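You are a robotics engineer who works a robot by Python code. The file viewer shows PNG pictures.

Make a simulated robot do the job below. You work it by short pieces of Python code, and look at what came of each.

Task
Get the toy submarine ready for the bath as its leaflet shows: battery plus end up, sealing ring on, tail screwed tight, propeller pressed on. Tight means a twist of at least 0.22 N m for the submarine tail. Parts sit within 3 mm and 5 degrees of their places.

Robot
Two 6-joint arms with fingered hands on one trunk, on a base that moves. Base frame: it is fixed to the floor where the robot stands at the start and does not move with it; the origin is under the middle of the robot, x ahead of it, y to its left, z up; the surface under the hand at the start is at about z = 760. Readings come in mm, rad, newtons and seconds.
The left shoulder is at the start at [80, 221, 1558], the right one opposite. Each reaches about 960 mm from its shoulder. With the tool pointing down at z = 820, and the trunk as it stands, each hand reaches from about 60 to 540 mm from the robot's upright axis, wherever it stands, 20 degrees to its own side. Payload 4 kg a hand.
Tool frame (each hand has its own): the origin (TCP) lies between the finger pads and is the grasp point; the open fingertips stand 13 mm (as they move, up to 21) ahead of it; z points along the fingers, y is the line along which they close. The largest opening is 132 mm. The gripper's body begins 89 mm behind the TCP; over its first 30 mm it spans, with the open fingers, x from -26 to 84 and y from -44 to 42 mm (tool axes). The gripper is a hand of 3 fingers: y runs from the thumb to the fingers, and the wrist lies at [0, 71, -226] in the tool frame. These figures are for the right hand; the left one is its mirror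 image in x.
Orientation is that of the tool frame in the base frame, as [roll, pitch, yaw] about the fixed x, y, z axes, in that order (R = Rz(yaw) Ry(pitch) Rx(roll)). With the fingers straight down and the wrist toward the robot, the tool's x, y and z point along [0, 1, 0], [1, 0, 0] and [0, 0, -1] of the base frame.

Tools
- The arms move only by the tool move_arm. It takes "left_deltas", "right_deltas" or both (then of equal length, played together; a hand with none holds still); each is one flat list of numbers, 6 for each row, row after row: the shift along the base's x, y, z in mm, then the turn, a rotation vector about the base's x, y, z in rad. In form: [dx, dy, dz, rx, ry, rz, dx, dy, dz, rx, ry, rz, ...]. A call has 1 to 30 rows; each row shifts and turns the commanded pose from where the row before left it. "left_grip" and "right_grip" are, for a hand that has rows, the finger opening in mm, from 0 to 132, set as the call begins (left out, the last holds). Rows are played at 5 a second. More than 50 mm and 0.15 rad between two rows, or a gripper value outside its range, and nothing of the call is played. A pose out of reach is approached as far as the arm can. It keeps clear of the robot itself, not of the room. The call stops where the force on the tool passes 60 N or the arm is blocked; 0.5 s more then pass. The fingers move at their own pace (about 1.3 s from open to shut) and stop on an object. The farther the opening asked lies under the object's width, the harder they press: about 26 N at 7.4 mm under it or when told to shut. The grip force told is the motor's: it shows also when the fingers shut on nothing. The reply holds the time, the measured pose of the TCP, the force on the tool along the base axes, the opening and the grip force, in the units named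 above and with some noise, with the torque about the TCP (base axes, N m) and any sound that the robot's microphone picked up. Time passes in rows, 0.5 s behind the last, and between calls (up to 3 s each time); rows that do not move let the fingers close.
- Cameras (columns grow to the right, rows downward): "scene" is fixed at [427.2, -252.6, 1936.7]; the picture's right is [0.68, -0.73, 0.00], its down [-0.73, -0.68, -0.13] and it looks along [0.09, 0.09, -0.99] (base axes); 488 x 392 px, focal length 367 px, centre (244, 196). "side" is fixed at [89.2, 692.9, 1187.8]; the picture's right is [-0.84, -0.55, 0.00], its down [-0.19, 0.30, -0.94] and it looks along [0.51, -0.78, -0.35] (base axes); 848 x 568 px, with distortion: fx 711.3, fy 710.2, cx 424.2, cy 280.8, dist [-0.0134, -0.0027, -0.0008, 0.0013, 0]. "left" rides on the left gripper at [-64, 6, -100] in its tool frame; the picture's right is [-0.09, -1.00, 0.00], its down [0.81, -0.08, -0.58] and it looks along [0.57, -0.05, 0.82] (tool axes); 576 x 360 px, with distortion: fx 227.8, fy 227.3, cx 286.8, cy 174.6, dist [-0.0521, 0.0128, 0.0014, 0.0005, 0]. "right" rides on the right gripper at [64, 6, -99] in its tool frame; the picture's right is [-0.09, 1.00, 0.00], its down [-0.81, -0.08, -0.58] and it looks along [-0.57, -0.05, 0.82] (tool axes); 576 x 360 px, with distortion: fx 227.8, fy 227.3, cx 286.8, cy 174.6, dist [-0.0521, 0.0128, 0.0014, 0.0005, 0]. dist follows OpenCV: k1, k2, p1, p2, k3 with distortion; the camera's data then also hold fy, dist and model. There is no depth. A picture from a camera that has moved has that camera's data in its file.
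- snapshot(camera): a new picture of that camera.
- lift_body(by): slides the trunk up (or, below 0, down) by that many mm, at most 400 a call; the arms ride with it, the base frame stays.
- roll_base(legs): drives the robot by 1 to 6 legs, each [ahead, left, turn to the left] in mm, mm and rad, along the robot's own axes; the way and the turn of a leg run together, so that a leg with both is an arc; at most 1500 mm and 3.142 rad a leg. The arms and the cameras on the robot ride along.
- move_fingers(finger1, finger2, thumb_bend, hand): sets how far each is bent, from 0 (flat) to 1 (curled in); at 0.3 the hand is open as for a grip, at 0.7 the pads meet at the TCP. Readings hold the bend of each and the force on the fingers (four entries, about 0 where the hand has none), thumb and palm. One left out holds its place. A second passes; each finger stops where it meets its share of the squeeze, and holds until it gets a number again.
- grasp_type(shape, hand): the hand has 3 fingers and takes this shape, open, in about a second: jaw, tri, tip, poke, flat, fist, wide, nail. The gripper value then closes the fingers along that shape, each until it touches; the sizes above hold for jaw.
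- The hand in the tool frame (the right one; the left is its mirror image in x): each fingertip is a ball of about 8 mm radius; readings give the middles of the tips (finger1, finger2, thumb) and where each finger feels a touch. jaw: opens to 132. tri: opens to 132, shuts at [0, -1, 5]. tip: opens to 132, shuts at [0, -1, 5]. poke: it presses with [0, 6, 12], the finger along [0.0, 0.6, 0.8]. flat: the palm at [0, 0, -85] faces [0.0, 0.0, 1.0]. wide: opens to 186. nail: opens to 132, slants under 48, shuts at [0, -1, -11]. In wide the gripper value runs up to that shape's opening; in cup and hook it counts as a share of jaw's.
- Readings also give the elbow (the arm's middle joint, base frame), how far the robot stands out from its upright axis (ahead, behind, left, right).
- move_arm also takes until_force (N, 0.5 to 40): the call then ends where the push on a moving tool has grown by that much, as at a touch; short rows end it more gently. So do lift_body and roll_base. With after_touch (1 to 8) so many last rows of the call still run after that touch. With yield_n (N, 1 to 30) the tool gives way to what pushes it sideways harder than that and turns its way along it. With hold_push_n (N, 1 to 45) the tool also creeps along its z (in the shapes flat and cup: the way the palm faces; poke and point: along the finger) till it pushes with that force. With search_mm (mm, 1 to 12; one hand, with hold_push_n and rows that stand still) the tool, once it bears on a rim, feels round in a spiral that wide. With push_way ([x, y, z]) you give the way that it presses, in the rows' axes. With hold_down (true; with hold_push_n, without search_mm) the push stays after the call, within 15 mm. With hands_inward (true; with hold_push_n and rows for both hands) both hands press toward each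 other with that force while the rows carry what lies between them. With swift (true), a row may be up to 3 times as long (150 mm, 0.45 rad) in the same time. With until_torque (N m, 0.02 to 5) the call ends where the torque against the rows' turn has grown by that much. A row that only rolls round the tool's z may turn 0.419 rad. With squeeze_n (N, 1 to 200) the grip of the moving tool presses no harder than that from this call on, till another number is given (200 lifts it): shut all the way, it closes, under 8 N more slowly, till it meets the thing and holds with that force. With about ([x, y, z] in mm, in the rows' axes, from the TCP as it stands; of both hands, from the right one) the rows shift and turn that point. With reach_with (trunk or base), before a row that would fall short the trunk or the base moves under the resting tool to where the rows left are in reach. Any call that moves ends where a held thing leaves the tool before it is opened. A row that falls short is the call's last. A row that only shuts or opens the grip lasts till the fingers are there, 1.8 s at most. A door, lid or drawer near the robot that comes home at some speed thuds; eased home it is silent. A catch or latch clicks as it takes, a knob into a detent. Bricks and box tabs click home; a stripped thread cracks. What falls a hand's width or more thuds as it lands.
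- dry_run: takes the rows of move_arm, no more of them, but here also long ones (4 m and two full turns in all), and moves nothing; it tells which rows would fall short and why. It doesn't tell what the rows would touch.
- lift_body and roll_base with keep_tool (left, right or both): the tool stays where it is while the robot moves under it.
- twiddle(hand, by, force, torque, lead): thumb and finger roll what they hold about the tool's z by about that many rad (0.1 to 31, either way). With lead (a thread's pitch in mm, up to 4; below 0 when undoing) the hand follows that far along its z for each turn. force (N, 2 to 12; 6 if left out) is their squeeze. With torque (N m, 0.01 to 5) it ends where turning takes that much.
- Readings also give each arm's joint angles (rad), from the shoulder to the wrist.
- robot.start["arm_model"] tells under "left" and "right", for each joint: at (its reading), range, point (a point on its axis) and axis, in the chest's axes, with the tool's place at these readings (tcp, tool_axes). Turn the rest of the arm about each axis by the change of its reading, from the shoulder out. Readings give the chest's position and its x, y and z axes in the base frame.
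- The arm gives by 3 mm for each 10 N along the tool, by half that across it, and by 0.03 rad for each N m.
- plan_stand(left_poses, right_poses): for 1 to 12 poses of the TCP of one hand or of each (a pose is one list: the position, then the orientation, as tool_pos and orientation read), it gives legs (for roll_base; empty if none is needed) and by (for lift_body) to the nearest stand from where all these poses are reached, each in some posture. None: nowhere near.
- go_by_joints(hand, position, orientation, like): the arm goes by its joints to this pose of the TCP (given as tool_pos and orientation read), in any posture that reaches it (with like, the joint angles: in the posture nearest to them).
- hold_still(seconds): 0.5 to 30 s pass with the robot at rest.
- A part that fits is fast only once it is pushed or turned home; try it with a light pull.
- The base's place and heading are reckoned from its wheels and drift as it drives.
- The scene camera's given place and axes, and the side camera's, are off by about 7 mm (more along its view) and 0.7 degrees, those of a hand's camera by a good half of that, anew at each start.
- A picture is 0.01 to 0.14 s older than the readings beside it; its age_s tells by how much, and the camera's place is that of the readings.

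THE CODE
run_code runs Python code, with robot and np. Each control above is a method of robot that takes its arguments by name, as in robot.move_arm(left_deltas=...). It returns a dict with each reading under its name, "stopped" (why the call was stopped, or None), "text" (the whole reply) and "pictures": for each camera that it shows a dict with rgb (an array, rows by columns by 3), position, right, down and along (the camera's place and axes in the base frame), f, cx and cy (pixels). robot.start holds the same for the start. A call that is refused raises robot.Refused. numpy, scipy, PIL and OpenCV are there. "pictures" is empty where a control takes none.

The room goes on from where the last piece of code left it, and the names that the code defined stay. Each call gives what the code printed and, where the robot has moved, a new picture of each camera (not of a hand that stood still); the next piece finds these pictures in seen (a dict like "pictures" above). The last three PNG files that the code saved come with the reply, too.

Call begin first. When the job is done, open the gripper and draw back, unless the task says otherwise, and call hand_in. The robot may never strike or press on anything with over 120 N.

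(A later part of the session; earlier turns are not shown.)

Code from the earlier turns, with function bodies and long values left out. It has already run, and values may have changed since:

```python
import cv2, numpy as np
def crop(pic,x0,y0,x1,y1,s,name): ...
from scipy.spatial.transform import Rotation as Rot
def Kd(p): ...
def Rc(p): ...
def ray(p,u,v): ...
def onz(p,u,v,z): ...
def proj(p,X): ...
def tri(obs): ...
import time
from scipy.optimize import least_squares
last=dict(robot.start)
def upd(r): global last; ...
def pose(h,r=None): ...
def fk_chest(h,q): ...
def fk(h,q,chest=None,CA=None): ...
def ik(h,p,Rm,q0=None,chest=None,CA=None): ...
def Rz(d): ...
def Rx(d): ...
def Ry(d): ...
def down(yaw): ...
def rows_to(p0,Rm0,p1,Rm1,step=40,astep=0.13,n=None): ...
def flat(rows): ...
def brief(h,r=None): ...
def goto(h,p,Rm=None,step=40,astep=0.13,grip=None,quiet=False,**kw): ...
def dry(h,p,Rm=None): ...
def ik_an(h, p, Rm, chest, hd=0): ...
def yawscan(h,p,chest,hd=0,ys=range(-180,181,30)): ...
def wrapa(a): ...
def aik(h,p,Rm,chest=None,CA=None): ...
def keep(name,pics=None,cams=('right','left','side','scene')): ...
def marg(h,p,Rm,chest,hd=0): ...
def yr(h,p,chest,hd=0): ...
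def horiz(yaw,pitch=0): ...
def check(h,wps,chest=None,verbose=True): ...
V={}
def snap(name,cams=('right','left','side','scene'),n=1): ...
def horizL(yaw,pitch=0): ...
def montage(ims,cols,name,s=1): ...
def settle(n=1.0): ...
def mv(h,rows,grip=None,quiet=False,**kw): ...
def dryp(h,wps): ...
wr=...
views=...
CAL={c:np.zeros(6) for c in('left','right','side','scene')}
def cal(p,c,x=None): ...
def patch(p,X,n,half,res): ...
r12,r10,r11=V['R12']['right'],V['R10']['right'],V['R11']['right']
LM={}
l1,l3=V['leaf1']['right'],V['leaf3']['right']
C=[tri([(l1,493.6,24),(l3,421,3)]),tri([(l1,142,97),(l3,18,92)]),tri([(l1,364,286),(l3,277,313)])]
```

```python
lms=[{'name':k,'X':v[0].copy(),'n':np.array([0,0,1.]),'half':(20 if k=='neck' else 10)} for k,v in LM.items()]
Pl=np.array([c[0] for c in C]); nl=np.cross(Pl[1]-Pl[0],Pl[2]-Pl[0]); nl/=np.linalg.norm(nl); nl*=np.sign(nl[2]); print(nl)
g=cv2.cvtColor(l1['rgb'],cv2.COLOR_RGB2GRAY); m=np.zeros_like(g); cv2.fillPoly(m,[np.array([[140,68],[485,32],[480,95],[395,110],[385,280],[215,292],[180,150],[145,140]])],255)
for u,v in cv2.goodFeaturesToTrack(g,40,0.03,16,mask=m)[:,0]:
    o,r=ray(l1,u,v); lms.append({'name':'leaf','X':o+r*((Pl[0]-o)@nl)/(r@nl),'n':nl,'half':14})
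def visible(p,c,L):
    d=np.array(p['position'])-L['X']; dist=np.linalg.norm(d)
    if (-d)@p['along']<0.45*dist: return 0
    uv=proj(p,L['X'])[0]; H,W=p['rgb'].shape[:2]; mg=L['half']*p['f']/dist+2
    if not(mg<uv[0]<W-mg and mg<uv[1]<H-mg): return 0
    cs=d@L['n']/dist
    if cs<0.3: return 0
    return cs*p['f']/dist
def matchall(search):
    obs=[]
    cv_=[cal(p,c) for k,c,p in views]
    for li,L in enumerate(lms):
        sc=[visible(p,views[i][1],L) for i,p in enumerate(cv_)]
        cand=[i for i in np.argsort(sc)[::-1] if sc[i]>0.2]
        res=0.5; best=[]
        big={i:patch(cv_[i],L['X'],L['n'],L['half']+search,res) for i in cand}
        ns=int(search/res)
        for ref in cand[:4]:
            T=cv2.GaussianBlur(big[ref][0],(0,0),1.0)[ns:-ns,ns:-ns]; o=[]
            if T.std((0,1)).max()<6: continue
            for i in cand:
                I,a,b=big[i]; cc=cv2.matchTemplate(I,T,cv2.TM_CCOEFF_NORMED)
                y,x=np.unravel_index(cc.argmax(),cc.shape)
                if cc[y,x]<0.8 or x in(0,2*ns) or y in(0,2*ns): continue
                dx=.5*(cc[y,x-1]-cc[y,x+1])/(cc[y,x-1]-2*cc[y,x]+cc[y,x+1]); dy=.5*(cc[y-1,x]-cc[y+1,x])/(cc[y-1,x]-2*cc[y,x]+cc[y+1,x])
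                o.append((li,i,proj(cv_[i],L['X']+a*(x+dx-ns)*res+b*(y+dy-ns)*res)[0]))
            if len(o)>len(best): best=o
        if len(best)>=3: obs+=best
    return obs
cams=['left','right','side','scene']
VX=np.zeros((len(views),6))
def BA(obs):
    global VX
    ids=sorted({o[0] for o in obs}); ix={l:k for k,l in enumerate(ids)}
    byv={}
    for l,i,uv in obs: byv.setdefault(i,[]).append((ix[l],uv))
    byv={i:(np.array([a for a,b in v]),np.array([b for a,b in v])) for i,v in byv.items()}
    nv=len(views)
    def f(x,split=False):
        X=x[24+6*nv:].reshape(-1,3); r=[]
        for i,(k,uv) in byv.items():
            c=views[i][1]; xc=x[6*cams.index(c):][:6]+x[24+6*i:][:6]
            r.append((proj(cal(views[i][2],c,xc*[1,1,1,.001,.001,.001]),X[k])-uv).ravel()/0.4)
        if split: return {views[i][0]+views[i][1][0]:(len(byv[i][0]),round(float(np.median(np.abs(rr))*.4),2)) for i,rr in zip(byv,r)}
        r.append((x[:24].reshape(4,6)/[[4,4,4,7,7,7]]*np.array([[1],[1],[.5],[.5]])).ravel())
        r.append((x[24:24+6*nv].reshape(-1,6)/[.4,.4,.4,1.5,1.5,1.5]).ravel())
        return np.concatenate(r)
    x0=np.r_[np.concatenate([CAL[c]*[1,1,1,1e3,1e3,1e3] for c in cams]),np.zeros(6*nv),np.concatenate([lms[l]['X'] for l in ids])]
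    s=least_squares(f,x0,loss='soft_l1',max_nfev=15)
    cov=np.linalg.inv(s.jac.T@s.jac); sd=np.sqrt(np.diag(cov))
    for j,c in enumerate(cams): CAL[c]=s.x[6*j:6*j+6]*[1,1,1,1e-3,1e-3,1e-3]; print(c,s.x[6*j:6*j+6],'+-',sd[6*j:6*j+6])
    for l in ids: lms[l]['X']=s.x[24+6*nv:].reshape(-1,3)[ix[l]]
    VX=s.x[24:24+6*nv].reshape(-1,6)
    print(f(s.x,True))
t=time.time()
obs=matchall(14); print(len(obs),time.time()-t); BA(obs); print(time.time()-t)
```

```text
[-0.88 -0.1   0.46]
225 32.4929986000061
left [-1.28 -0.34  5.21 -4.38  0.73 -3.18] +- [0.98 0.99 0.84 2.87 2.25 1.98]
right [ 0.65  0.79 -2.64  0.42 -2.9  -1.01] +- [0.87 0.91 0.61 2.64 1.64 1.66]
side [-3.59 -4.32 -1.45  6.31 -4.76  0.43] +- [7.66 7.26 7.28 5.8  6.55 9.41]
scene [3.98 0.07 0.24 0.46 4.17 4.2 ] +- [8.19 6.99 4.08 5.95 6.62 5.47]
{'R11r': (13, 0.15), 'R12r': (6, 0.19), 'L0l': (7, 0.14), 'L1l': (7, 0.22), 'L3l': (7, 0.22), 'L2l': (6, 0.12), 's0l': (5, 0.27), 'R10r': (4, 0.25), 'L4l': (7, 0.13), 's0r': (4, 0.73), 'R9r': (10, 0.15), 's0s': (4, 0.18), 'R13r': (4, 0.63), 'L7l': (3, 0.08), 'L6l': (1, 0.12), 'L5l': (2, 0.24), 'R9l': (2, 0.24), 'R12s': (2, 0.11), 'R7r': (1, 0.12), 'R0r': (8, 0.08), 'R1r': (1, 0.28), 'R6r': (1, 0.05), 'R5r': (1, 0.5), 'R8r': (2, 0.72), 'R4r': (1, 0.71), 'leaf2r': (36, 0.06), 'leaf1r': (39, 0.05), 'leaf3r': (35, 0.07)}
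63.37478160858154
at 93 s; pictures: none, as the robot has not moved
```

```python
obs=matchall(5); print(len(obs)); BA(obs)
for L in lms[:13]: print(L['name'],L['X'],sum(1 for o in obs if lms[o[0]] is L))
ims=[]
for k,c in [('R12','right'),('R13','right'),('R11','right'),('L1','left'),('L3','left'),('L0','left')]:
    ims.append(patch(cal(V[k][c],c),lms[3]['X'],[0,0,1],40,0.2)[0])
montage(ims,3,'a.png')
```

```text
275
left [-1.51  2.04  7.19 -6.58  1.33  1.92] +- [0.71 0.74 0.57 2.21 1.7  1.35]
right [-0.6   3.73 -3.42  0.64 -2.84 -3.35] +- [0.56 0.53 0.4  1.85 1.25 1.1 ]
side [-1.28 -7.47  3.07  6.45 -3.81 -1.3 ] +- [1.94 1.79 1.69 1.76 2.19 2.8 ]
scene [ 2.82  1.81 -2.6   1.36  6.78  4.19] +- [7.81 6.98 7.34 5.9  6.74 6.72]
{'R11r': (14, 0.06), 'R12r': (6, 0.1), 'L0l': (7, 0.12), 'L1l': (8, 0.07), 'L3l': (7, 0.12), 'L2l': (7, 0.11), 's0l': (7, 0.07), 'R8r': (3, 0.25), 'R5r': (2, 0.2), 'R10r': (5, 0.09), 'L4l': (7, 0.09), 's0r': (3, 0.03), 'R9r': (10, 0.07), 'R9l': (3, 0.06), 'L7l': (3, 0.08), 'L6l': (1, 0.06), 'L5l': (2, 0.18), 'R12s': (3, 0.08), 's0s': (1, 0.02), 'R13r': (3, 0.08), 'R7r': (1, 0.08), 'R0r': (8, 0.03), 'R6r': (1, 0.06), 'R1r': (1, 0.25), 'R4r': (1, 0.02), 'leaf2r': (36, 0.04), 'leaf1r': (40, 0.04), 'leaf3r': (36, 0.02)}
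white [ 723.91 -148.93  780.2 ] 9
fly [546.02 -85.8  770.44] 7
red [ 530.06 -372.34  778.85] 4
neck [673.91  -5.84 912.96] 3
tabR [672.01 -70.49 766.33] 3
yel [605.37 133.02 779.63] 8
org [526.71 217.9  774.14] 15
ybush [606.52 406.92 773.16] 9
wbush [670.42 403.08 777.98] 7
rot [739.55 355.17 771.37] 4
tabL [677.88  51.89 764.66] 6
blue [ 543.46 -225.77  766.26] 0
gtabR [ 706.27 -428.22  762.8 ] 8
at 93 s; pictures: a.png
```

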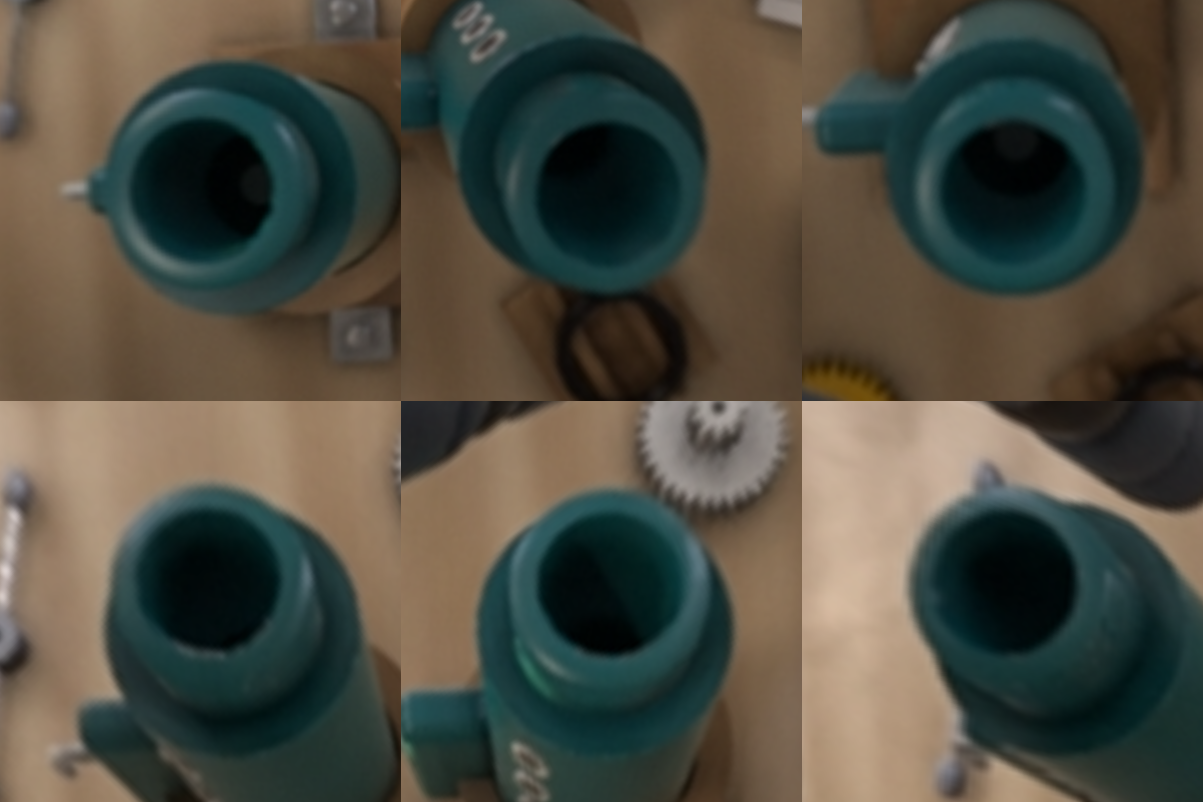

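```python
def fproj(pos,Rm,K,d,X):
    Y=(X-pos)@Rm; x=Y[:,0]/Y[:,2]; y=Y[:,1]/Y[:,2]; r2=x*x+y*y; k=1+d[0]*r2+d[1]*r2*r2+d[4]*r2**3
    return np.c_[K[0,0]*(x*k+2*d[2]*x*y+d[3]*(r2+2*x*x))+K[0,2],K[1,1]*(y*k+d[2]*(r2+2*y*y)+2*d[3]*x*y)+K[1,2]]
def proj(p,X):
    K,d=Kd(p); return fproj(np.array(p['position'],float),Rc(p),K,d,np.atleast_2d(np.array(X,float)))
SC=np.array([1,1,1,.001,.001,.001])
def BA(obs,sp=0.5,sr=2.0,px=0.3):
    global VX
    ids=sorted({o[0] for o in obs}); ix={l:k for k,l in enumerate(ids)}; nv=len(views)
    byv={}
    for l,i,uv in obs: byv.setdefault(i,[]).append((ix[l],uv))
    byv={i:(np.array([a for a,b in v]),np.array([b for a,b in v])) for i,v in byv.items()}
    x=np.r_[np.concatenate([CAL[c]/SC for c in cams]),np.zeros(6*nv),np.concatenate([lms[l]['X'] for l in ids])]
    pw=np.r_[(np.array([[1],[1],[.5],[.5]])/[3,3,3,5,5,5]).ravel(),np.concatenate([1/np.array([sp]*3+[sr]*3)*(1 if views[i][1] in('left','right') else 100) for i in range(nv)]),np.zeros(3*len(ids))]
    for it in range(12):
        H=np.diag(pw**2+1e-9); g=pw**2*x; X=x[24+6*nv:].reshape(-1,3); allr={}
        for i,(k,uv) in byv.items():
            c=views[i][1]; j=cams.index(c); xc=x[6*j:6*j+6]+x[24+6*i:30+6*i]
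            p=cal(views[i][2],c,xc*SC); u0=proj(p,X[k]); r=(u0-uv)/px
            Jc=np.stack([(proj(cal(views[i][2],c,(xc+np.eye(6)[a]*.01)*SC),X[k])-u0)/.01/px for a in range(6)],-1)
            Jx=np.stack([(proj(p,X[k]+np.eye(3)[a]*.01)-u0)/.01/px for a in range(3)],-1)
            allr[i]=np.linalg.norm(r,axis=1)*px
            for m in range(len(k)):
                w=1/(1+(r[m]@r[m])/4); J=np.c_[Jc[m],Jc[m],Jx[m]]; I=np.r_[6*j+np.arange(6),24+6*i+np.arange(6),24+6*nv+3*k[m]+np.arange(3)]
                H[np.ix_(I,I)]+=w*J.T@J; g[I]+=w*J.T@r[m]
        dx=-np.linalg.solve(H,g); x+=dx
    sd=np.sqrt(np.diag(np.linalg.inv(H)))
    for j,c in enumerate(cams): CAL[c]=x[6*j:6*j+6]*SC; print(c,x[6*j:6*j+6],'+-',sd[6*j:6*j+6])
    for l in ids: lms[l]['X']=x[24+6*nv:].reshape(-1,3)[ix[l]]
    VX=x[24:24+6*nv].reshape(-1,6); print('last step',np.abs(dx).max(),'rms view corr',np.sqrt((VX[list(byv)]**2).mean(0)),'median res',np.median(np.concatenate(list(allr.values()))))
    return byv,allr
BA(obs)
obs=matchall(4); print(len(obs)); byv,allr=BA(obs)
for i in byv: print(views[i][0],views[i][1],len(byv[i][0]),VX[i],allr[i].max().round(2))
for L in lms[:13]: print(L['name'],L['X'],sum(1 for o in obs if lms[o[0]] is L))
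def overlay(p,curves,box,s,color=(0,255,0)):
    x0,y0,x1,y1=box
    im=cv2.resize(np.ascontiguousarray(p['rgb'][y0:y1,x0:x1]),None,fx=s,fy=s,interpolation=cv2.INTER_CUBIC)
    for cv_ in curves:
        uv=(proj(p,cv_)-[x0,y0]+.5)*s-.5
        for u,v in uv:
            if abs(u)<1e4 and abs(v)<1e4: cv2.circle(im,(int(round(u)),int(round(v))),1,color,-1)
    return im
def circ(c,r,n=(0,0,1),N=40):
    n=np.array(n,float)/np.linalg.norm(n); a=np.cross(n,[0.3,1,0.1]); a/=np.linalg.norm(a); b=np.cross(n,a); t=np.linspace(0,2*np.pi,N,endpoint=False)
    return np.array(c)+r*(np.outer(np.cos(t),a)+np.outer(np.sin(t),b))
ims=[]
for k,c in [('R12','right'),('L3','left')]:
    p=cal(V[k][c],c); tp,tR=V[k][c+'_pose']; T=[tp+tR@np.array(t) for t in V[k]['tips'][c]]
    ims.append(overlay(p,[circ(t,8,t-p['position']) for t in T],(100,90,480,220),4))
montage(ims,1,'a.png')
```

```text
left [-1.5   2.09  7.16 -6.14  1.47  2.35] +- [0.6  0.6  0.51 1.84 1.41 1.26]
right [-0.72  3.7  -3.44  0.95 -2.17 -3.27] +- [0.51 0.45 0.4  1.56 1.04 1.06]
side [-1.31 -6.75  3.08  7.18 -3.79 -0.76] +- [1.55 1.41 1.39 1.13 1.57 2.09]
scene [ 3.2   2.08 -2.92  1.46  6.59  4.69] +- [5.26 4.94 5.01 4.13 4.5  4.39]
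last step 5.947735249585871e-05 rms view corr [0.23 0.17 0.41 0.64 1.15 0.59] median res 0.07140200782917693
390
left [-1.77  1.9   7.37 -6.84  2.    2.35] +- [0.49 0.53 0.48 1.47 1.17 1.16]
right [-0.68  3.73 -3.32  0.87 -2.38 -3.42] +- [0.43 0.4  0.38 1.3  0.95 0.93]
side [-1.31 -5.96  3.91  7.64 -3.97 -0.37] +- [1.28 1.22 1.24 0.97 1.29 1.68]
scene [  4.37   1.21 -10.99  -0.9    7.62   3.43] +- [2.55 3.03 1.45 2.64 2.08 1.35]
last step 6.36647001872013e-05 rms view corr [0.24 0.18 0.43 0.62 1.14 0.59] median res 0.07606427745168465
R11 right 14 [-0.43  0.24  0.32 -0.95 -2.69 -0.07] 0.44
R12 right 7 [-0.29  0.04 -0.64 -0.39  0.33 -1.42] 0.25
R10 right 7 [-0.28 -0.02  1.12  0.78  0.62  0.28] 0.38
L1 left 8 [-0.44 -0.04 -0.51 -0.14 -1.91 -0.91] 0.35
L0 left 6 [ 0.03  0.27  0.58 -1.55  0.17 -0.31] 0.31
L3 left 11 [-0.01 -0.01 -0.25 -0.25 -0.02  0.76] 2.54
L2 left 7 [ 0.09 -0.26  0.72  0.2  -0.32  0.16] 0.25
s0 left 6 [ 0.04 -0.07 -0.15 -0.1   0.47  0.53] 0.28
R8 right 3 [-0.11  0.21  0.11  0.12  0.25 -0.05] 3.46
R5 right 2 [-0.22  0.05 -0.17 -0.34 -1.46 -0.53] 0.08
L4 left 7 [-0.03  0.58 -1.13 -0.51  0.94  0.06] 0.31
s0 right 9 [ 0.47  0.03 -0.14 -0.59  2.82 -0.06] 0.37
L5 left 4 [ 0.36 -0.14 -0.13  1.01  1.98  0.07] 0.24
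R9 right 9 [ 0.04  0.17 -0.51 -0.71 -1.   -1.25] 0.48
R13 right 6 [ 0.09 -0.41  0.01  0.96  1.35 -0.01] 0.13
s0 scene 36 [ 0.  0.  0. -0.  0.  0.] 0.37
L7 left 4 [-0.3  -0.2   0.48 -0.33 -0.55 -0.56] 0.46
L6 left 1 [ 0.12 -0.13  0.01  0.55  0.47 -0.16] 0.07
R12 side 32 [-0. -0. -0.  0. -0. -0.] 0.39
s0 side 42 [ 0.  0.  0. -0.  0.  0.] 0.3
R9 left 4 [ 0.09  0.06  0.57  0.03 -0.91  0.74] 4.18
R12 scene 38 [-0. -0. -0.  0. -0. -0.] 0.22
R7 right 1 [ 0.17 -0.19  0.13  0.88  0.85  0.11] 0.1
R6 right 1 [-0.01 -0.01 -0.    0.02 -0.06  0.02] 0.01
R0 right 8 [ 0.21 -0.3  -0.13  1.19  0.26  0.45] 0.94
R1 right 2 [-0.48  0.03 -0.07 -0.3  -2.66 -0.26] 0.24
R4 right 1 [ 0.16 -0.06  0.01  0.26  0.74 -0.03] 0.08
leaf2 right 36 [ 0.4   0.17  0.51 -1.24  0.3   0.04] 0.2
leaf1 right 40 [ 0.42  0.08 -0.08  0.31  0.59  0.57] 0.38
leaf3 right 37 [-0.2   0.02 -0.53  0.34 -0.78  1.83] 0.77
R3 right 1 [ 0.04  0.04 -0.01 -0.19  0.15 -0.17] 0.02
white [ 723.1  -147.93  779.67] 10
fly [545.65 -85.84 770.53] 8
red [ 529.48 -372.24  779.3 ] 5
neck [673.05  -4.79 911.64] 4
tabR [671.17 -70.08 765.93] 5
yel [605.4  133.52 779.54] 8
org [526.25 218.43 773.84] 15
ybush [606.71 406.36 772.79] 11
wbush [670.05 403.39 777.7 ] 7
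rot [739.77 354.36 771.04] 4
tabL [677.94  51.73 766.18] 9
blue [ 543.46 -225.77  766.26] 0
gtabR [ 706.2  -429.06  762.53] 8
at 93 s; pictures: a.png
```

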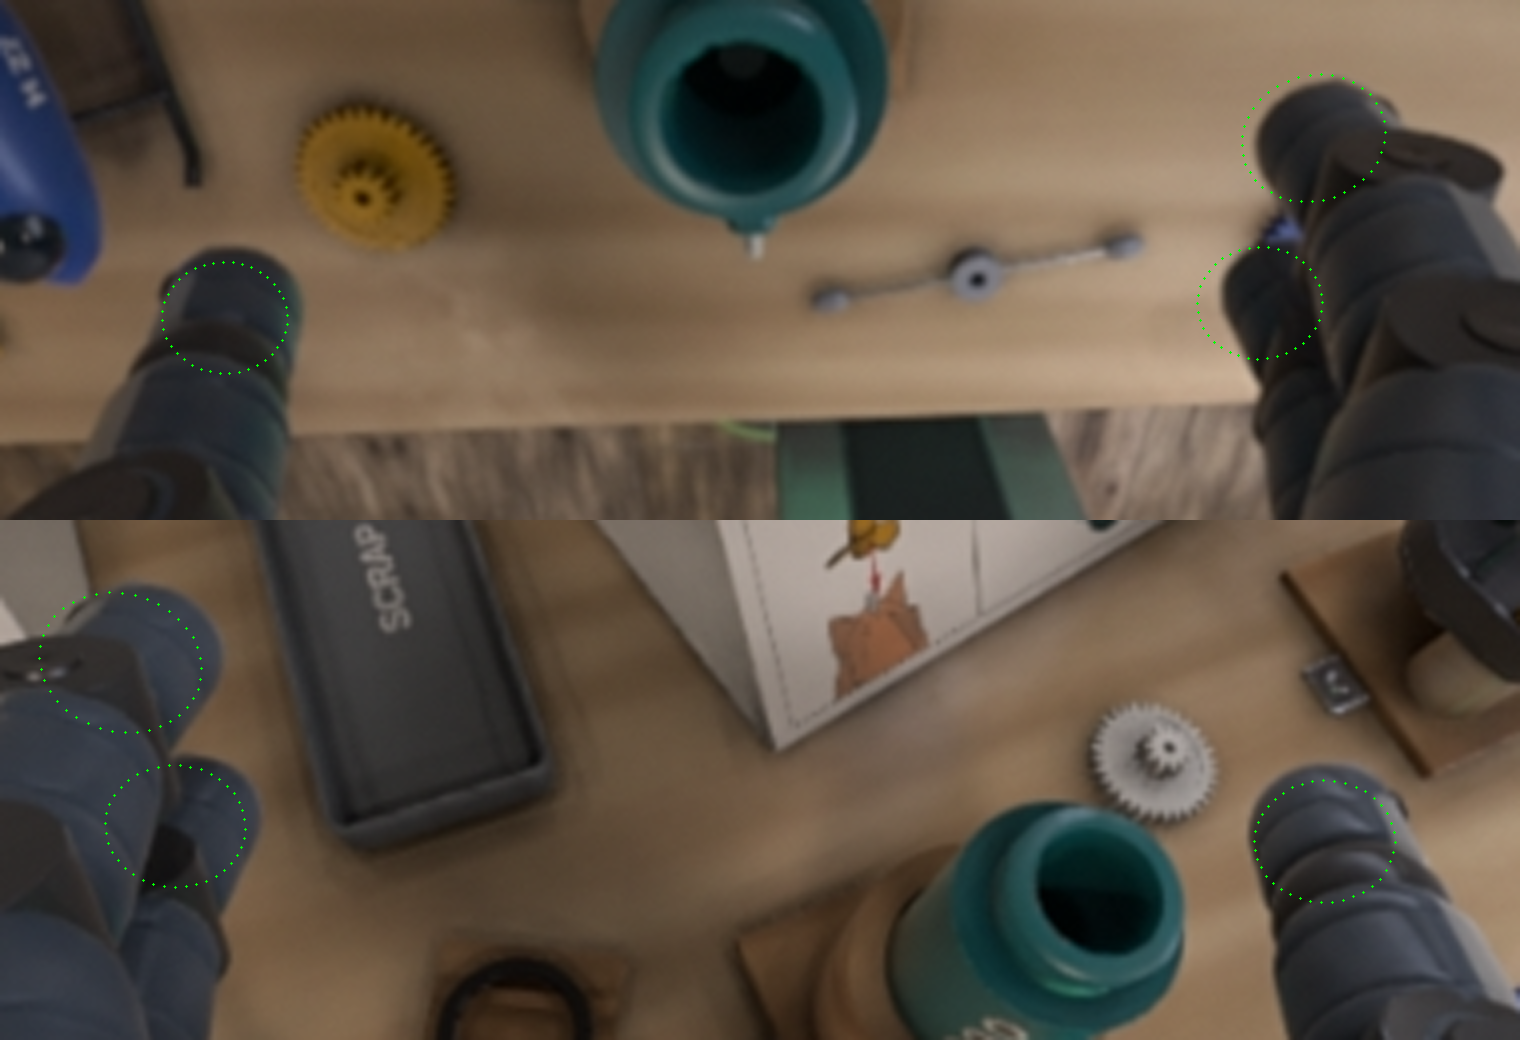

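```python
from scipy.ndimage import map_coordinates, gaussian_filter1d
def cv(k,c): 
    for i,v in enumerate(views):
        if v[0]==k and v[1]==c: return cal(V[k][c],c,CAL[c]+VX[i]*SC)
    return cal(V[k][c],c)
def sample(p,X,feat=None):
    uv=proj(p,X.reshape(-1,3)); im=p['rgb'].astype(float)
    f=im.mean(2) if feat is None else feat(im)
    return map_coordinates(f,[uv[:,1],uv[:,0]],order=3,mode='nearest').reshape(X.shape[:-1])
def fitcircle(ps,c,r,sign=1,win=2.5,feat=None,fixz=False,fixr=False,iters=3,minq=0.35):
    x=np.r_[c,r].astype(float); t=np.linspace(0,2*np.pi,48,endpoint=False); U=np.c_[np.cos(t),np.sin(t),0*t]; s=np.arange(-win,win+.01,.1)
    for it in range(iters):
        rays=[]
        for vi,p in enumerate(ps):
            X=x[:3]+U[:,None,:]*(x[3]+s)[None,:,None]
            G=sign*gaussian_filter1d(sample(p,X,feat),3,axis=1,order=1,mode='nearest'); j=G.argmax(1); q=G.max(1)
            for a in range(48):
                if q[a]>minq*np.percentile(q,70) and 1<j[a]<len(s)-2: rays.append((vi,np.array(p['position']),X[a,j[a]]))
        O=np.array([a[1] for a in rays]); Q=np.array([a[2] for a in rays]); vi=np.array([a[0] for a in rays])
        def f(y):
            Pp=O+(Q-O)*((y[2]-O[:,2])/(Q[:,2]-O[:,2]))[:,None]
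            return np.r_[np.hypot(Pp[:,0]-y[0],Pp[:,1]-y[1])-y[3],100*fixz*(y[2]-c[2]),100*fixr*(y[3]-r)]
        x=least_squares(f,x,loss='cauchy',f_scale=0.3).x
    return x,float(np.median(np.abs(f(x)[:-2])))
ks=[('R12','right'),('R13','right'),('R11','right'),('L1','left'),('L3','left'),('L0','left')]
ps=[cv(*k) for k in ks]
for sel in [ps,ps[:3],ps[3:]]: print(fitcircle(sel,[674.5,-8,912],14))
NK,_=fitcircle(ps,[674.5,-8,912],14)
for p in ps: print(fitcircle([p],NK[:3],14,fixz=True))
sd_=cv('s0','side')
ims=[overlay(sd_,[circ(NK[:3],14),circ(NK[:3]-[0,0,2],19.5),circ(NK[:3]-[0,0,15],26)],(310,225,390,310),8)]
ims.append(overlay(ps[1],[circ(NK[:3],14),circ(NK[:3]-[0,0,2],19.5),circ(NK[:3]-[0,0,15],26)],(235,155,355,285),5))
montage(ims,2,'a.png')
ims=[patch(cv(k,'right'),np.array([855,-497,782.]),[0,0,1],50,0.25)[0] for k in['R0','R1','R2','R3','R4','R6']]
montage(ims,3,'b.png')
```

```text
(array([675.37,  -7.84, 915.24,  14.23]), 0.19707649763350688)
(array([675.17,  -7.67, 915.09,  14.23]), 0.10700544709579773)
(array([675.61,  -7.9 , 915.36,  14.25]), 0.12381989814835492)
(array([675.08,  -7.53, 915.24,  14.21]), 0.19140162241947767)
(array([675.16,  -7.89, 915.24,  14.24]), 0.09114166155159431)
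(array([675.29,  -7.63, 915.24,  14.15]), 0.15027452812992603)
(array([675.62,  -7.94, 915.24,  14.24]), 0.11219083596789048)
(array([675.48,  -7.83, 915.24,  14.19]), 0.09717781297110939)
(array([675.47,  -8.11, 915.24,  14.28]), 0.09916659453546384)
at 93 s; pictures: a.png, b.png
```

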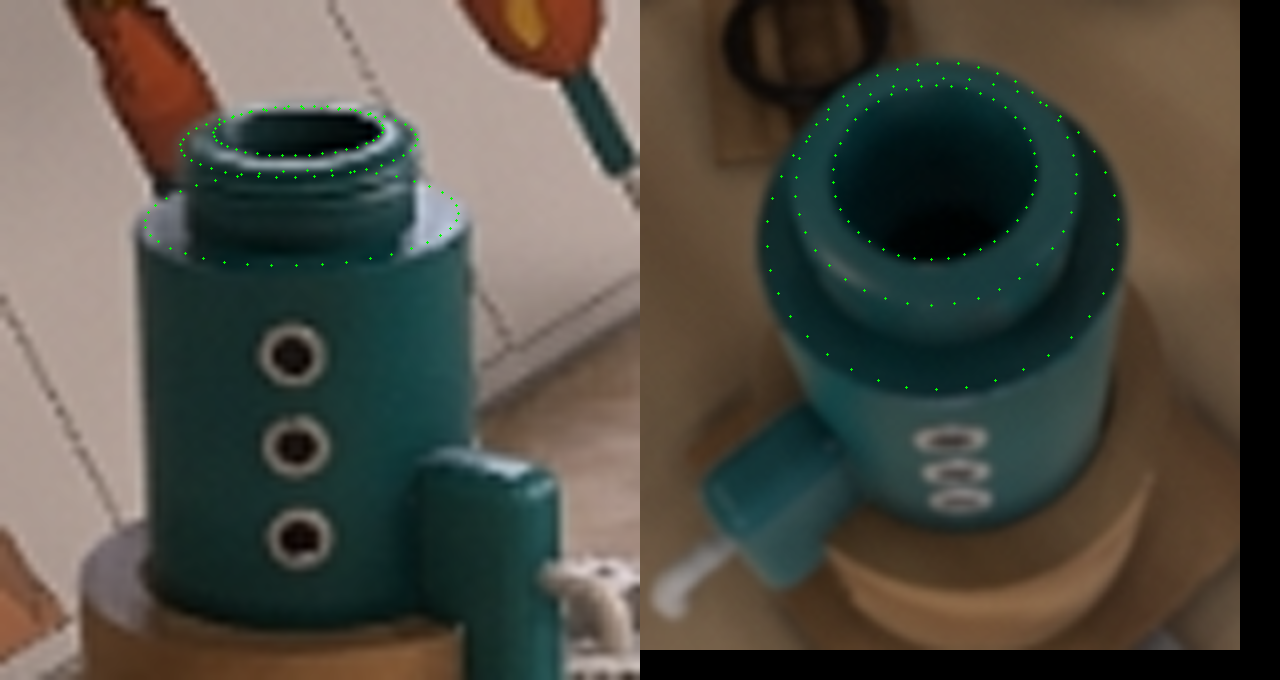

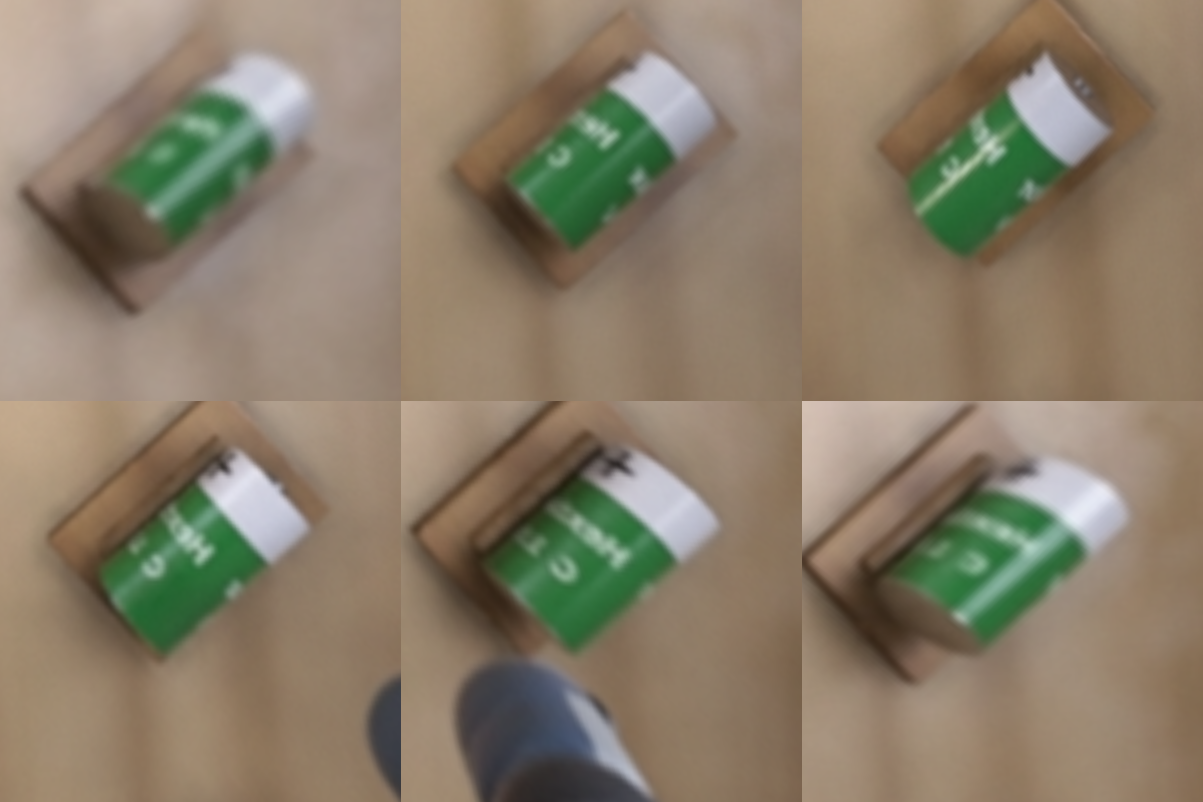

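```python
def unit(v): v=np.array(v,float); return v/np.linalg.norm(v)
green=lambda im: im[...,1]-im[...,0]
def cyl_sil(p,c,a,r,ts):
    d=np.array(p['position'])-c; d=d-a*(d@a); Dd=np.linalg.norm(d); d/=Dd; e=np.cross(a,d); out=[]
    for s in(1,-1):
        nrm=d*(r/Dd)+s*e*np.sqrt(1-(r/Dd)**2)
        out.append((c+np.outer(ts,a)+r*nrm,nrm))
    return out
def fitcyl(ps,c,a,r,ts,feat,win=3,fixr=False,horizontal=False,sign=-1):
    c=np.array(c,float); a=unit(a); s=np.arange(-win,win+.01,.1)
    for it in range(3):
        O=[];Q=[]
        for p in ps:
            for pts,nrm in cyl_sil(p,c,a,r,ts):
                X=pts[:,None,:]+s[None,:,None]*nrm
                G=sign*gaussian_filter1d(sample(p,X,feat),3,axis=1,order=1,mode='nearest'); j=G.argmax(1)
                for m in range(len(ts)):
                    if 1<j[m]<len(s)-2: O.append(p['position']);Q.append(X[m,j[m]])
        O=np.array(O);Dr=np.array(Q)-O
        e1=unit(np.cross(a,[0,0,1] if abs(a[2])<.9 else [1,0,0])); e2=np.cross(a,e1)
        def un(y): return c+y[0]*e1+y[1]*e2,unit(a+y[2]*e1*.01+y[3]*e2*.01),r+y[4]
        def f(y):
            cc,aa,rr=un(y); n=np.cross(Dr,aa); n/=np.linalg.norm(n,axis=1)[:,None]
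            return np.r_[np.abs(((O-cc)*n).sum(1))-rr,fixr*100*y[4],horizontal*1000*aa[2],y*0.02]
        so=least_squares(f,np.zeros(5),loss='cauchy',f_scale=.3); c,a,r=un(so.x)
    return c,a,r,np.median(np.abs(so.fun[:-7]))
def cyl_curves(p,c,a,r,t0,t1,extra=()):
    return [x[0] for x in cyl_sil(p,c,a,r,np.linspace(t0,t1,20))]+[circ(c+a*t,r,a,30) for t in(t0,t1)+tuple(extra)]
def boxat(p,X,hw,hh=None):
    hh=hh or hw; u,v=proj(p,X)[0]; H,W=p['rgb'].shape[:2]
    x0=int(np.clip(u-hw,0,W-2*hw)); y0=int(np.clip(v-hh,0,H-2*hh)); return (x0,y0,x0+2*hw,y0+2*hh)
psb=[cv(k,'right') for k in['R0','R1','R2','R3','R4','R6']]
bc,ba,br,e=fitcyl(psb,[855,-508,781],[np.cos(np.radians(-42)),np.sin(np.radians(-42)),0],13,np.linspace(-20,8,12),green,horizontal=True)
print(bc,ba,np.degrees(np.arctan2(ba[1],ba[0])),br,e)
montage([overlay(p,cyl_curves(p,bc,ba,br,-24,24,(11,)),boxat(p,bc,42),5,(255,0,0)) for p in psb],3,'a.png')
```

```text
[ 855.91 -507.    776.5 ] [ 0.74 -0.67  0.  ] -42.02533990950804 12.51692927178111 0.3279839503786377
at 93 s; pictures: a.png
```

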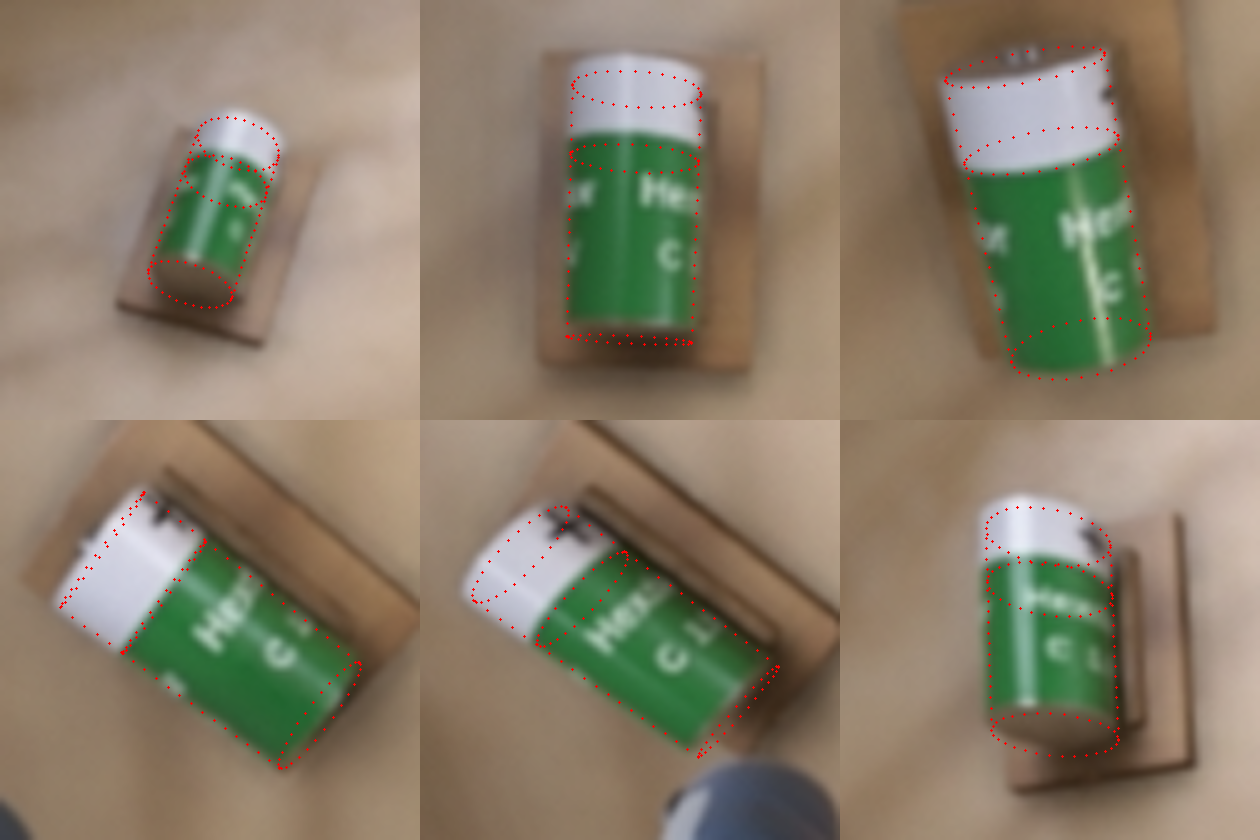

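```python
bc=np.array([856.6,-507.6,777.5]); ba=unit([np.cos(np.radians(-42)),np.sin(np.radians(-42)),0])
Rb=down(-132); pg=bc+ba*7+[0,0,4.5]
wps=[((700,-60,1000),horiz(30,40)),((730,-280,1000),horiz(0,50)),((790,-490,960),horiz(-35,70)),(pg+[0,0,90],Rb),(pg,Rb)]
check('right',wps); dryp('right',wps)
```

```text
wp [ 700.  -60. 1000.] margin 0.52 jump 0.10 q [-0.45 -0.26  2.04  0.85 -1.14  1.06]
  wp [ 730. -280. 1000.] margin 0.39 jump 0.04 q [ 0.08 -0.32  2.18  0.78 -1.31  1.24]
  wp [ 790. -490.  960.] margin 0.40 jump 0.04 q [ 0.45  0.05  1.81  0.64 -1.44  1.66]
  wp [ 861.8  -512.28  872.  ] margin 0.57 jump 0.15 q [ 0.45  0.46  1.04  0.69 -1.33  1.74]
  wp [ 861.8  -512.28  782.  ] margin 0.40 jump 0.18 q [ 0.45  0.64  0.43  0.81 -1.02  1.43]
dry: every row is in reach
at 93 s; pictures: scene, side
```

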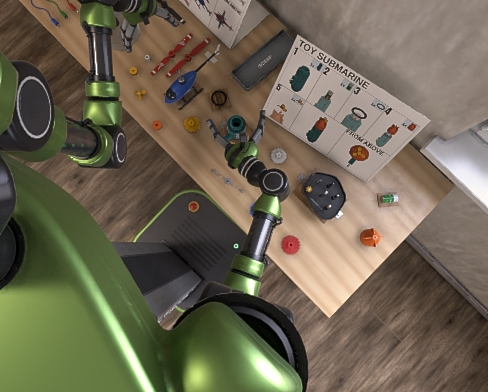

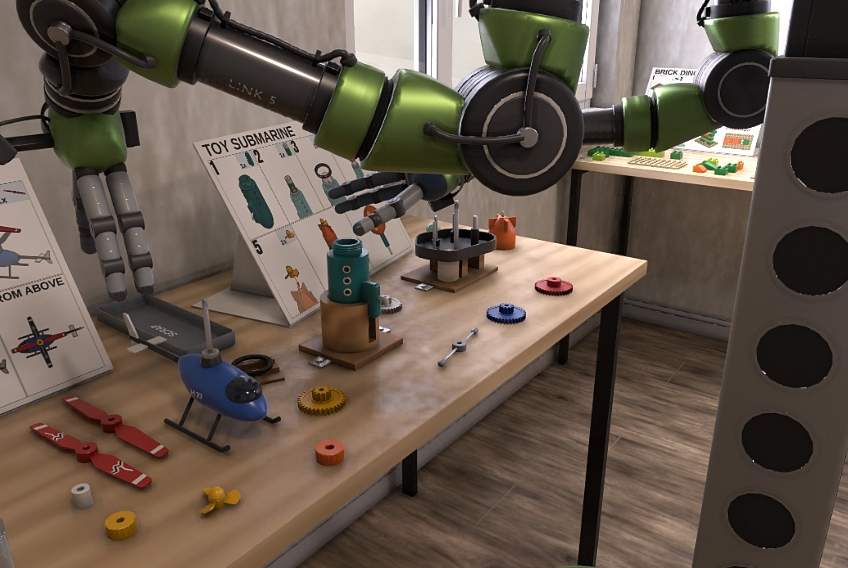

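```python
def path(h,wps,grip=None,step=40,astep=0.13):
    for w in wps:
        r=goto(h,*w,quiet=True,grip=grip,step=step,astep=astep)
        if r['stopped'] or r['short']: brief(h); raise Exception('path stopped')
    brief(h)
def fine(h,p,Rm=None,tol=0.4,n=3,**kw):
    for i in range(n):
        settle(0.5); p0,Rm0=pose(h); R1=Rm0 if Rm is None else Rm
        e=np.array(p)-p0; a=Rot.from_matrix(R1@Rm0.T).as_rotvec()
        if np.linalg.norm(e)<tol and np.linalg.norm(a)<0.004: break
        r=mv(h,rows_to(p0,Rm0,p,R1,step=10),quiet=True,**kw)
        if r['stopped']: break
    brief(h)
path('right',wps[:3],grip=60)
r=upd(robot.lift_body(by=-30)); print(r['chest position'])
path('right',[wps[3],(pg+[0,0,40],Rb)])
fine('right',pg+[0,0,40],Rb)
d=snap('B0',n=2); p=cal(d['right'],'right')
print(fitcyl([p],bc,ba,13,np.linspace(-20,8,12),green,horizontal=True,fixr=True))
montage([overlay(p,cyl_curves(p,bc,ba,13,-24,24,(11,)),boxat(p,bc,120,80),4,(255,0,0))],1,'a.png')
print(last['right_fingertips'])
```

```text
right t 97.9 pos [ 791.2 -493.2  959.8] rpy [179.91 -19.6  -35.35] F [-0.7, 0.4, 0.8] T [-0.02, -0.02, -0.01] w 60.1 gf 0.0 stop None
[254.2, -110.9, 1451.1]
right t 101.8 pos [ 862.2 -513.4  820.5] rpy [179.91  -0.06 -41.88] F [0.9, -0.5, -0.2] T [0.02, 0.03, -0.04] w 60.1 gf 0.0 stop None
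right t 105.3 pos [ 861.3 -512.   823.2] rpy [179.74   0.11 -41.77] F [0.1, -0.1, 0.3] T [0.02, -0.03, 0.02] w 60.1 gf 0.0 stop None
(array([ 855.85, -508.44,  773.89]), array([ 0.75, -0.66,  0.  ]), np.float64(12.9999874565867), np.float64(0.0797889958151492))
[[12.2, 38.7, 4.9], [-11.5, 38.2, 4.9], [-0.7, -38.8, 4.3]]
at 105 s; pictures: scene, right, left, side, a.png
```

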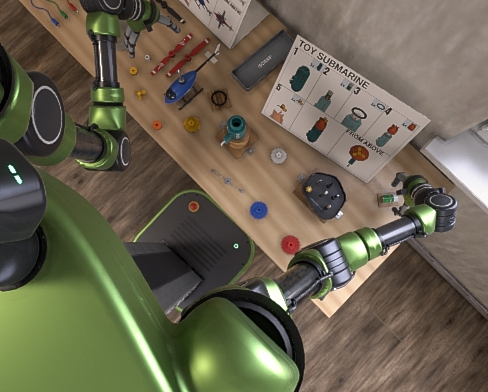

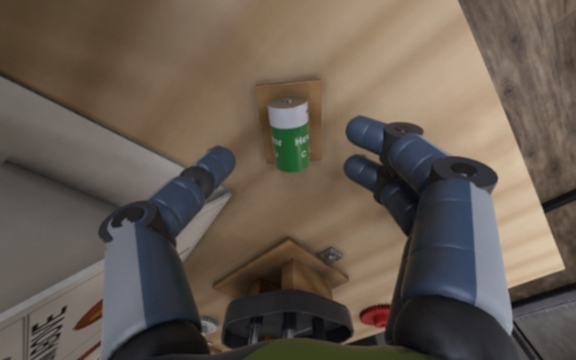

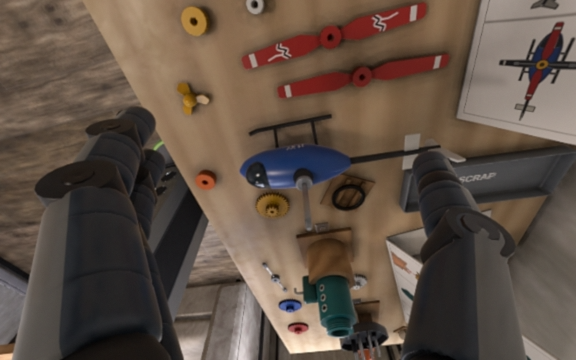

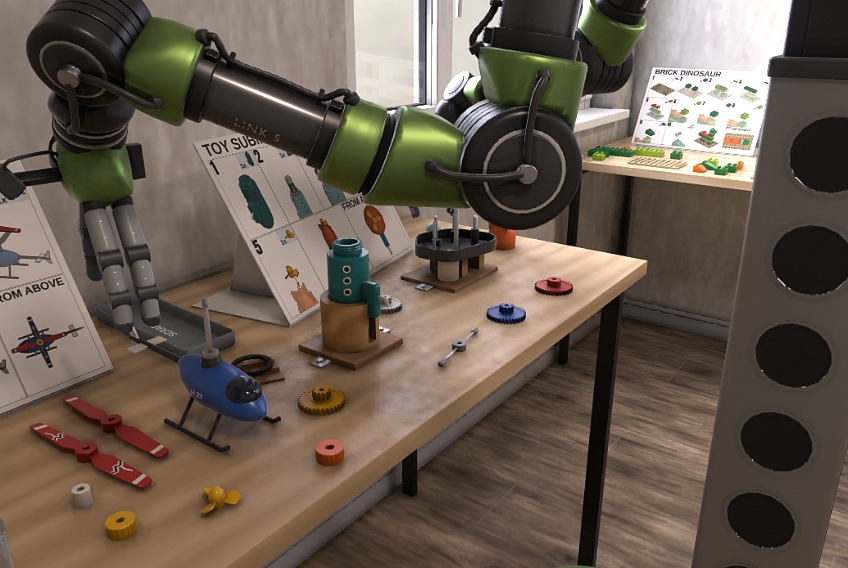

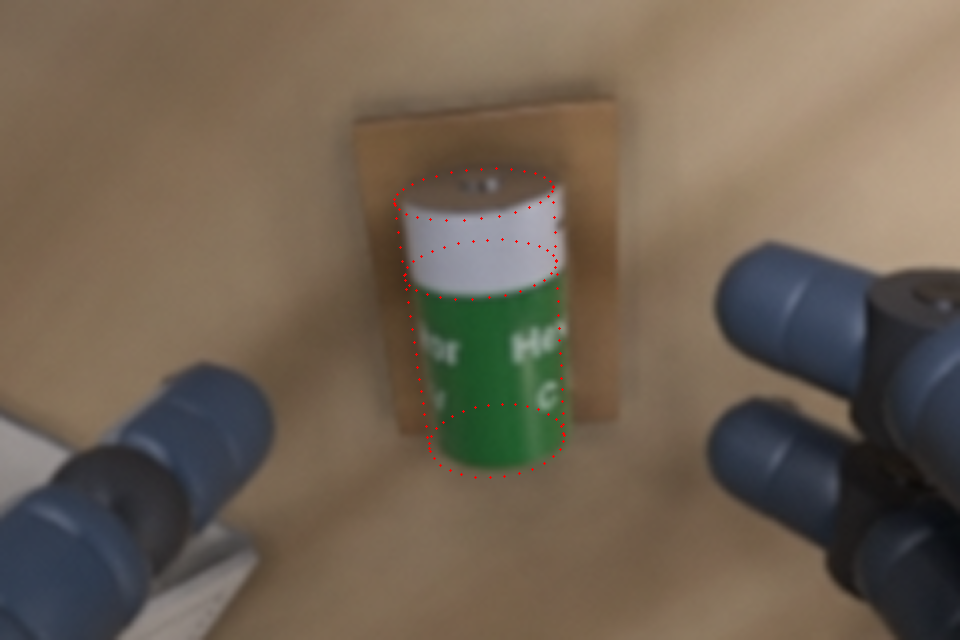

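```python
pg=np.array([861.4,-512.8,781.5])
r=goto('right',pg,Rb,step=10,grip=45,until_force=5)
settle(0.5); brief('right')
d=snap('B1',n=1); p=cal(d['right'],'right')
print(fitcyl([p],bc,ba,13,np.linspace(-20,8,12),green,horizontal=True,fixr=True))
montage([overlay(p,cyl_curves(p,bc,ba,13,-24,24,(11,)),boxat(p,bc,120,80),4,(255,0,0))],1,'a.png')
```

```text
right t 107.4 pos [ 861.1 -513.4  780.8] rpy [179.68   0.11 -41.65] F [-0.3, -0.4, -0.3] T [0.04, -0.01, 0.01] w 44.8 gf 0.0 stop None
right t 107.9 pos [ 861.  -513.6  780.8] rpy [179.68   0.11 -41.65] F [0.5, -0.6, -0.3] T [0.0, 0.03, -0.01] w 44.8 gf 0.0 stop None
(array([ 857.16, -506.98,  774.22]), array([ 0.75, -0.67, -0.  ]), np.float64(12.999983337262424), np.float64(0.14045825116421184))
at 108 s; pictures: scene, right, side, a.png
```

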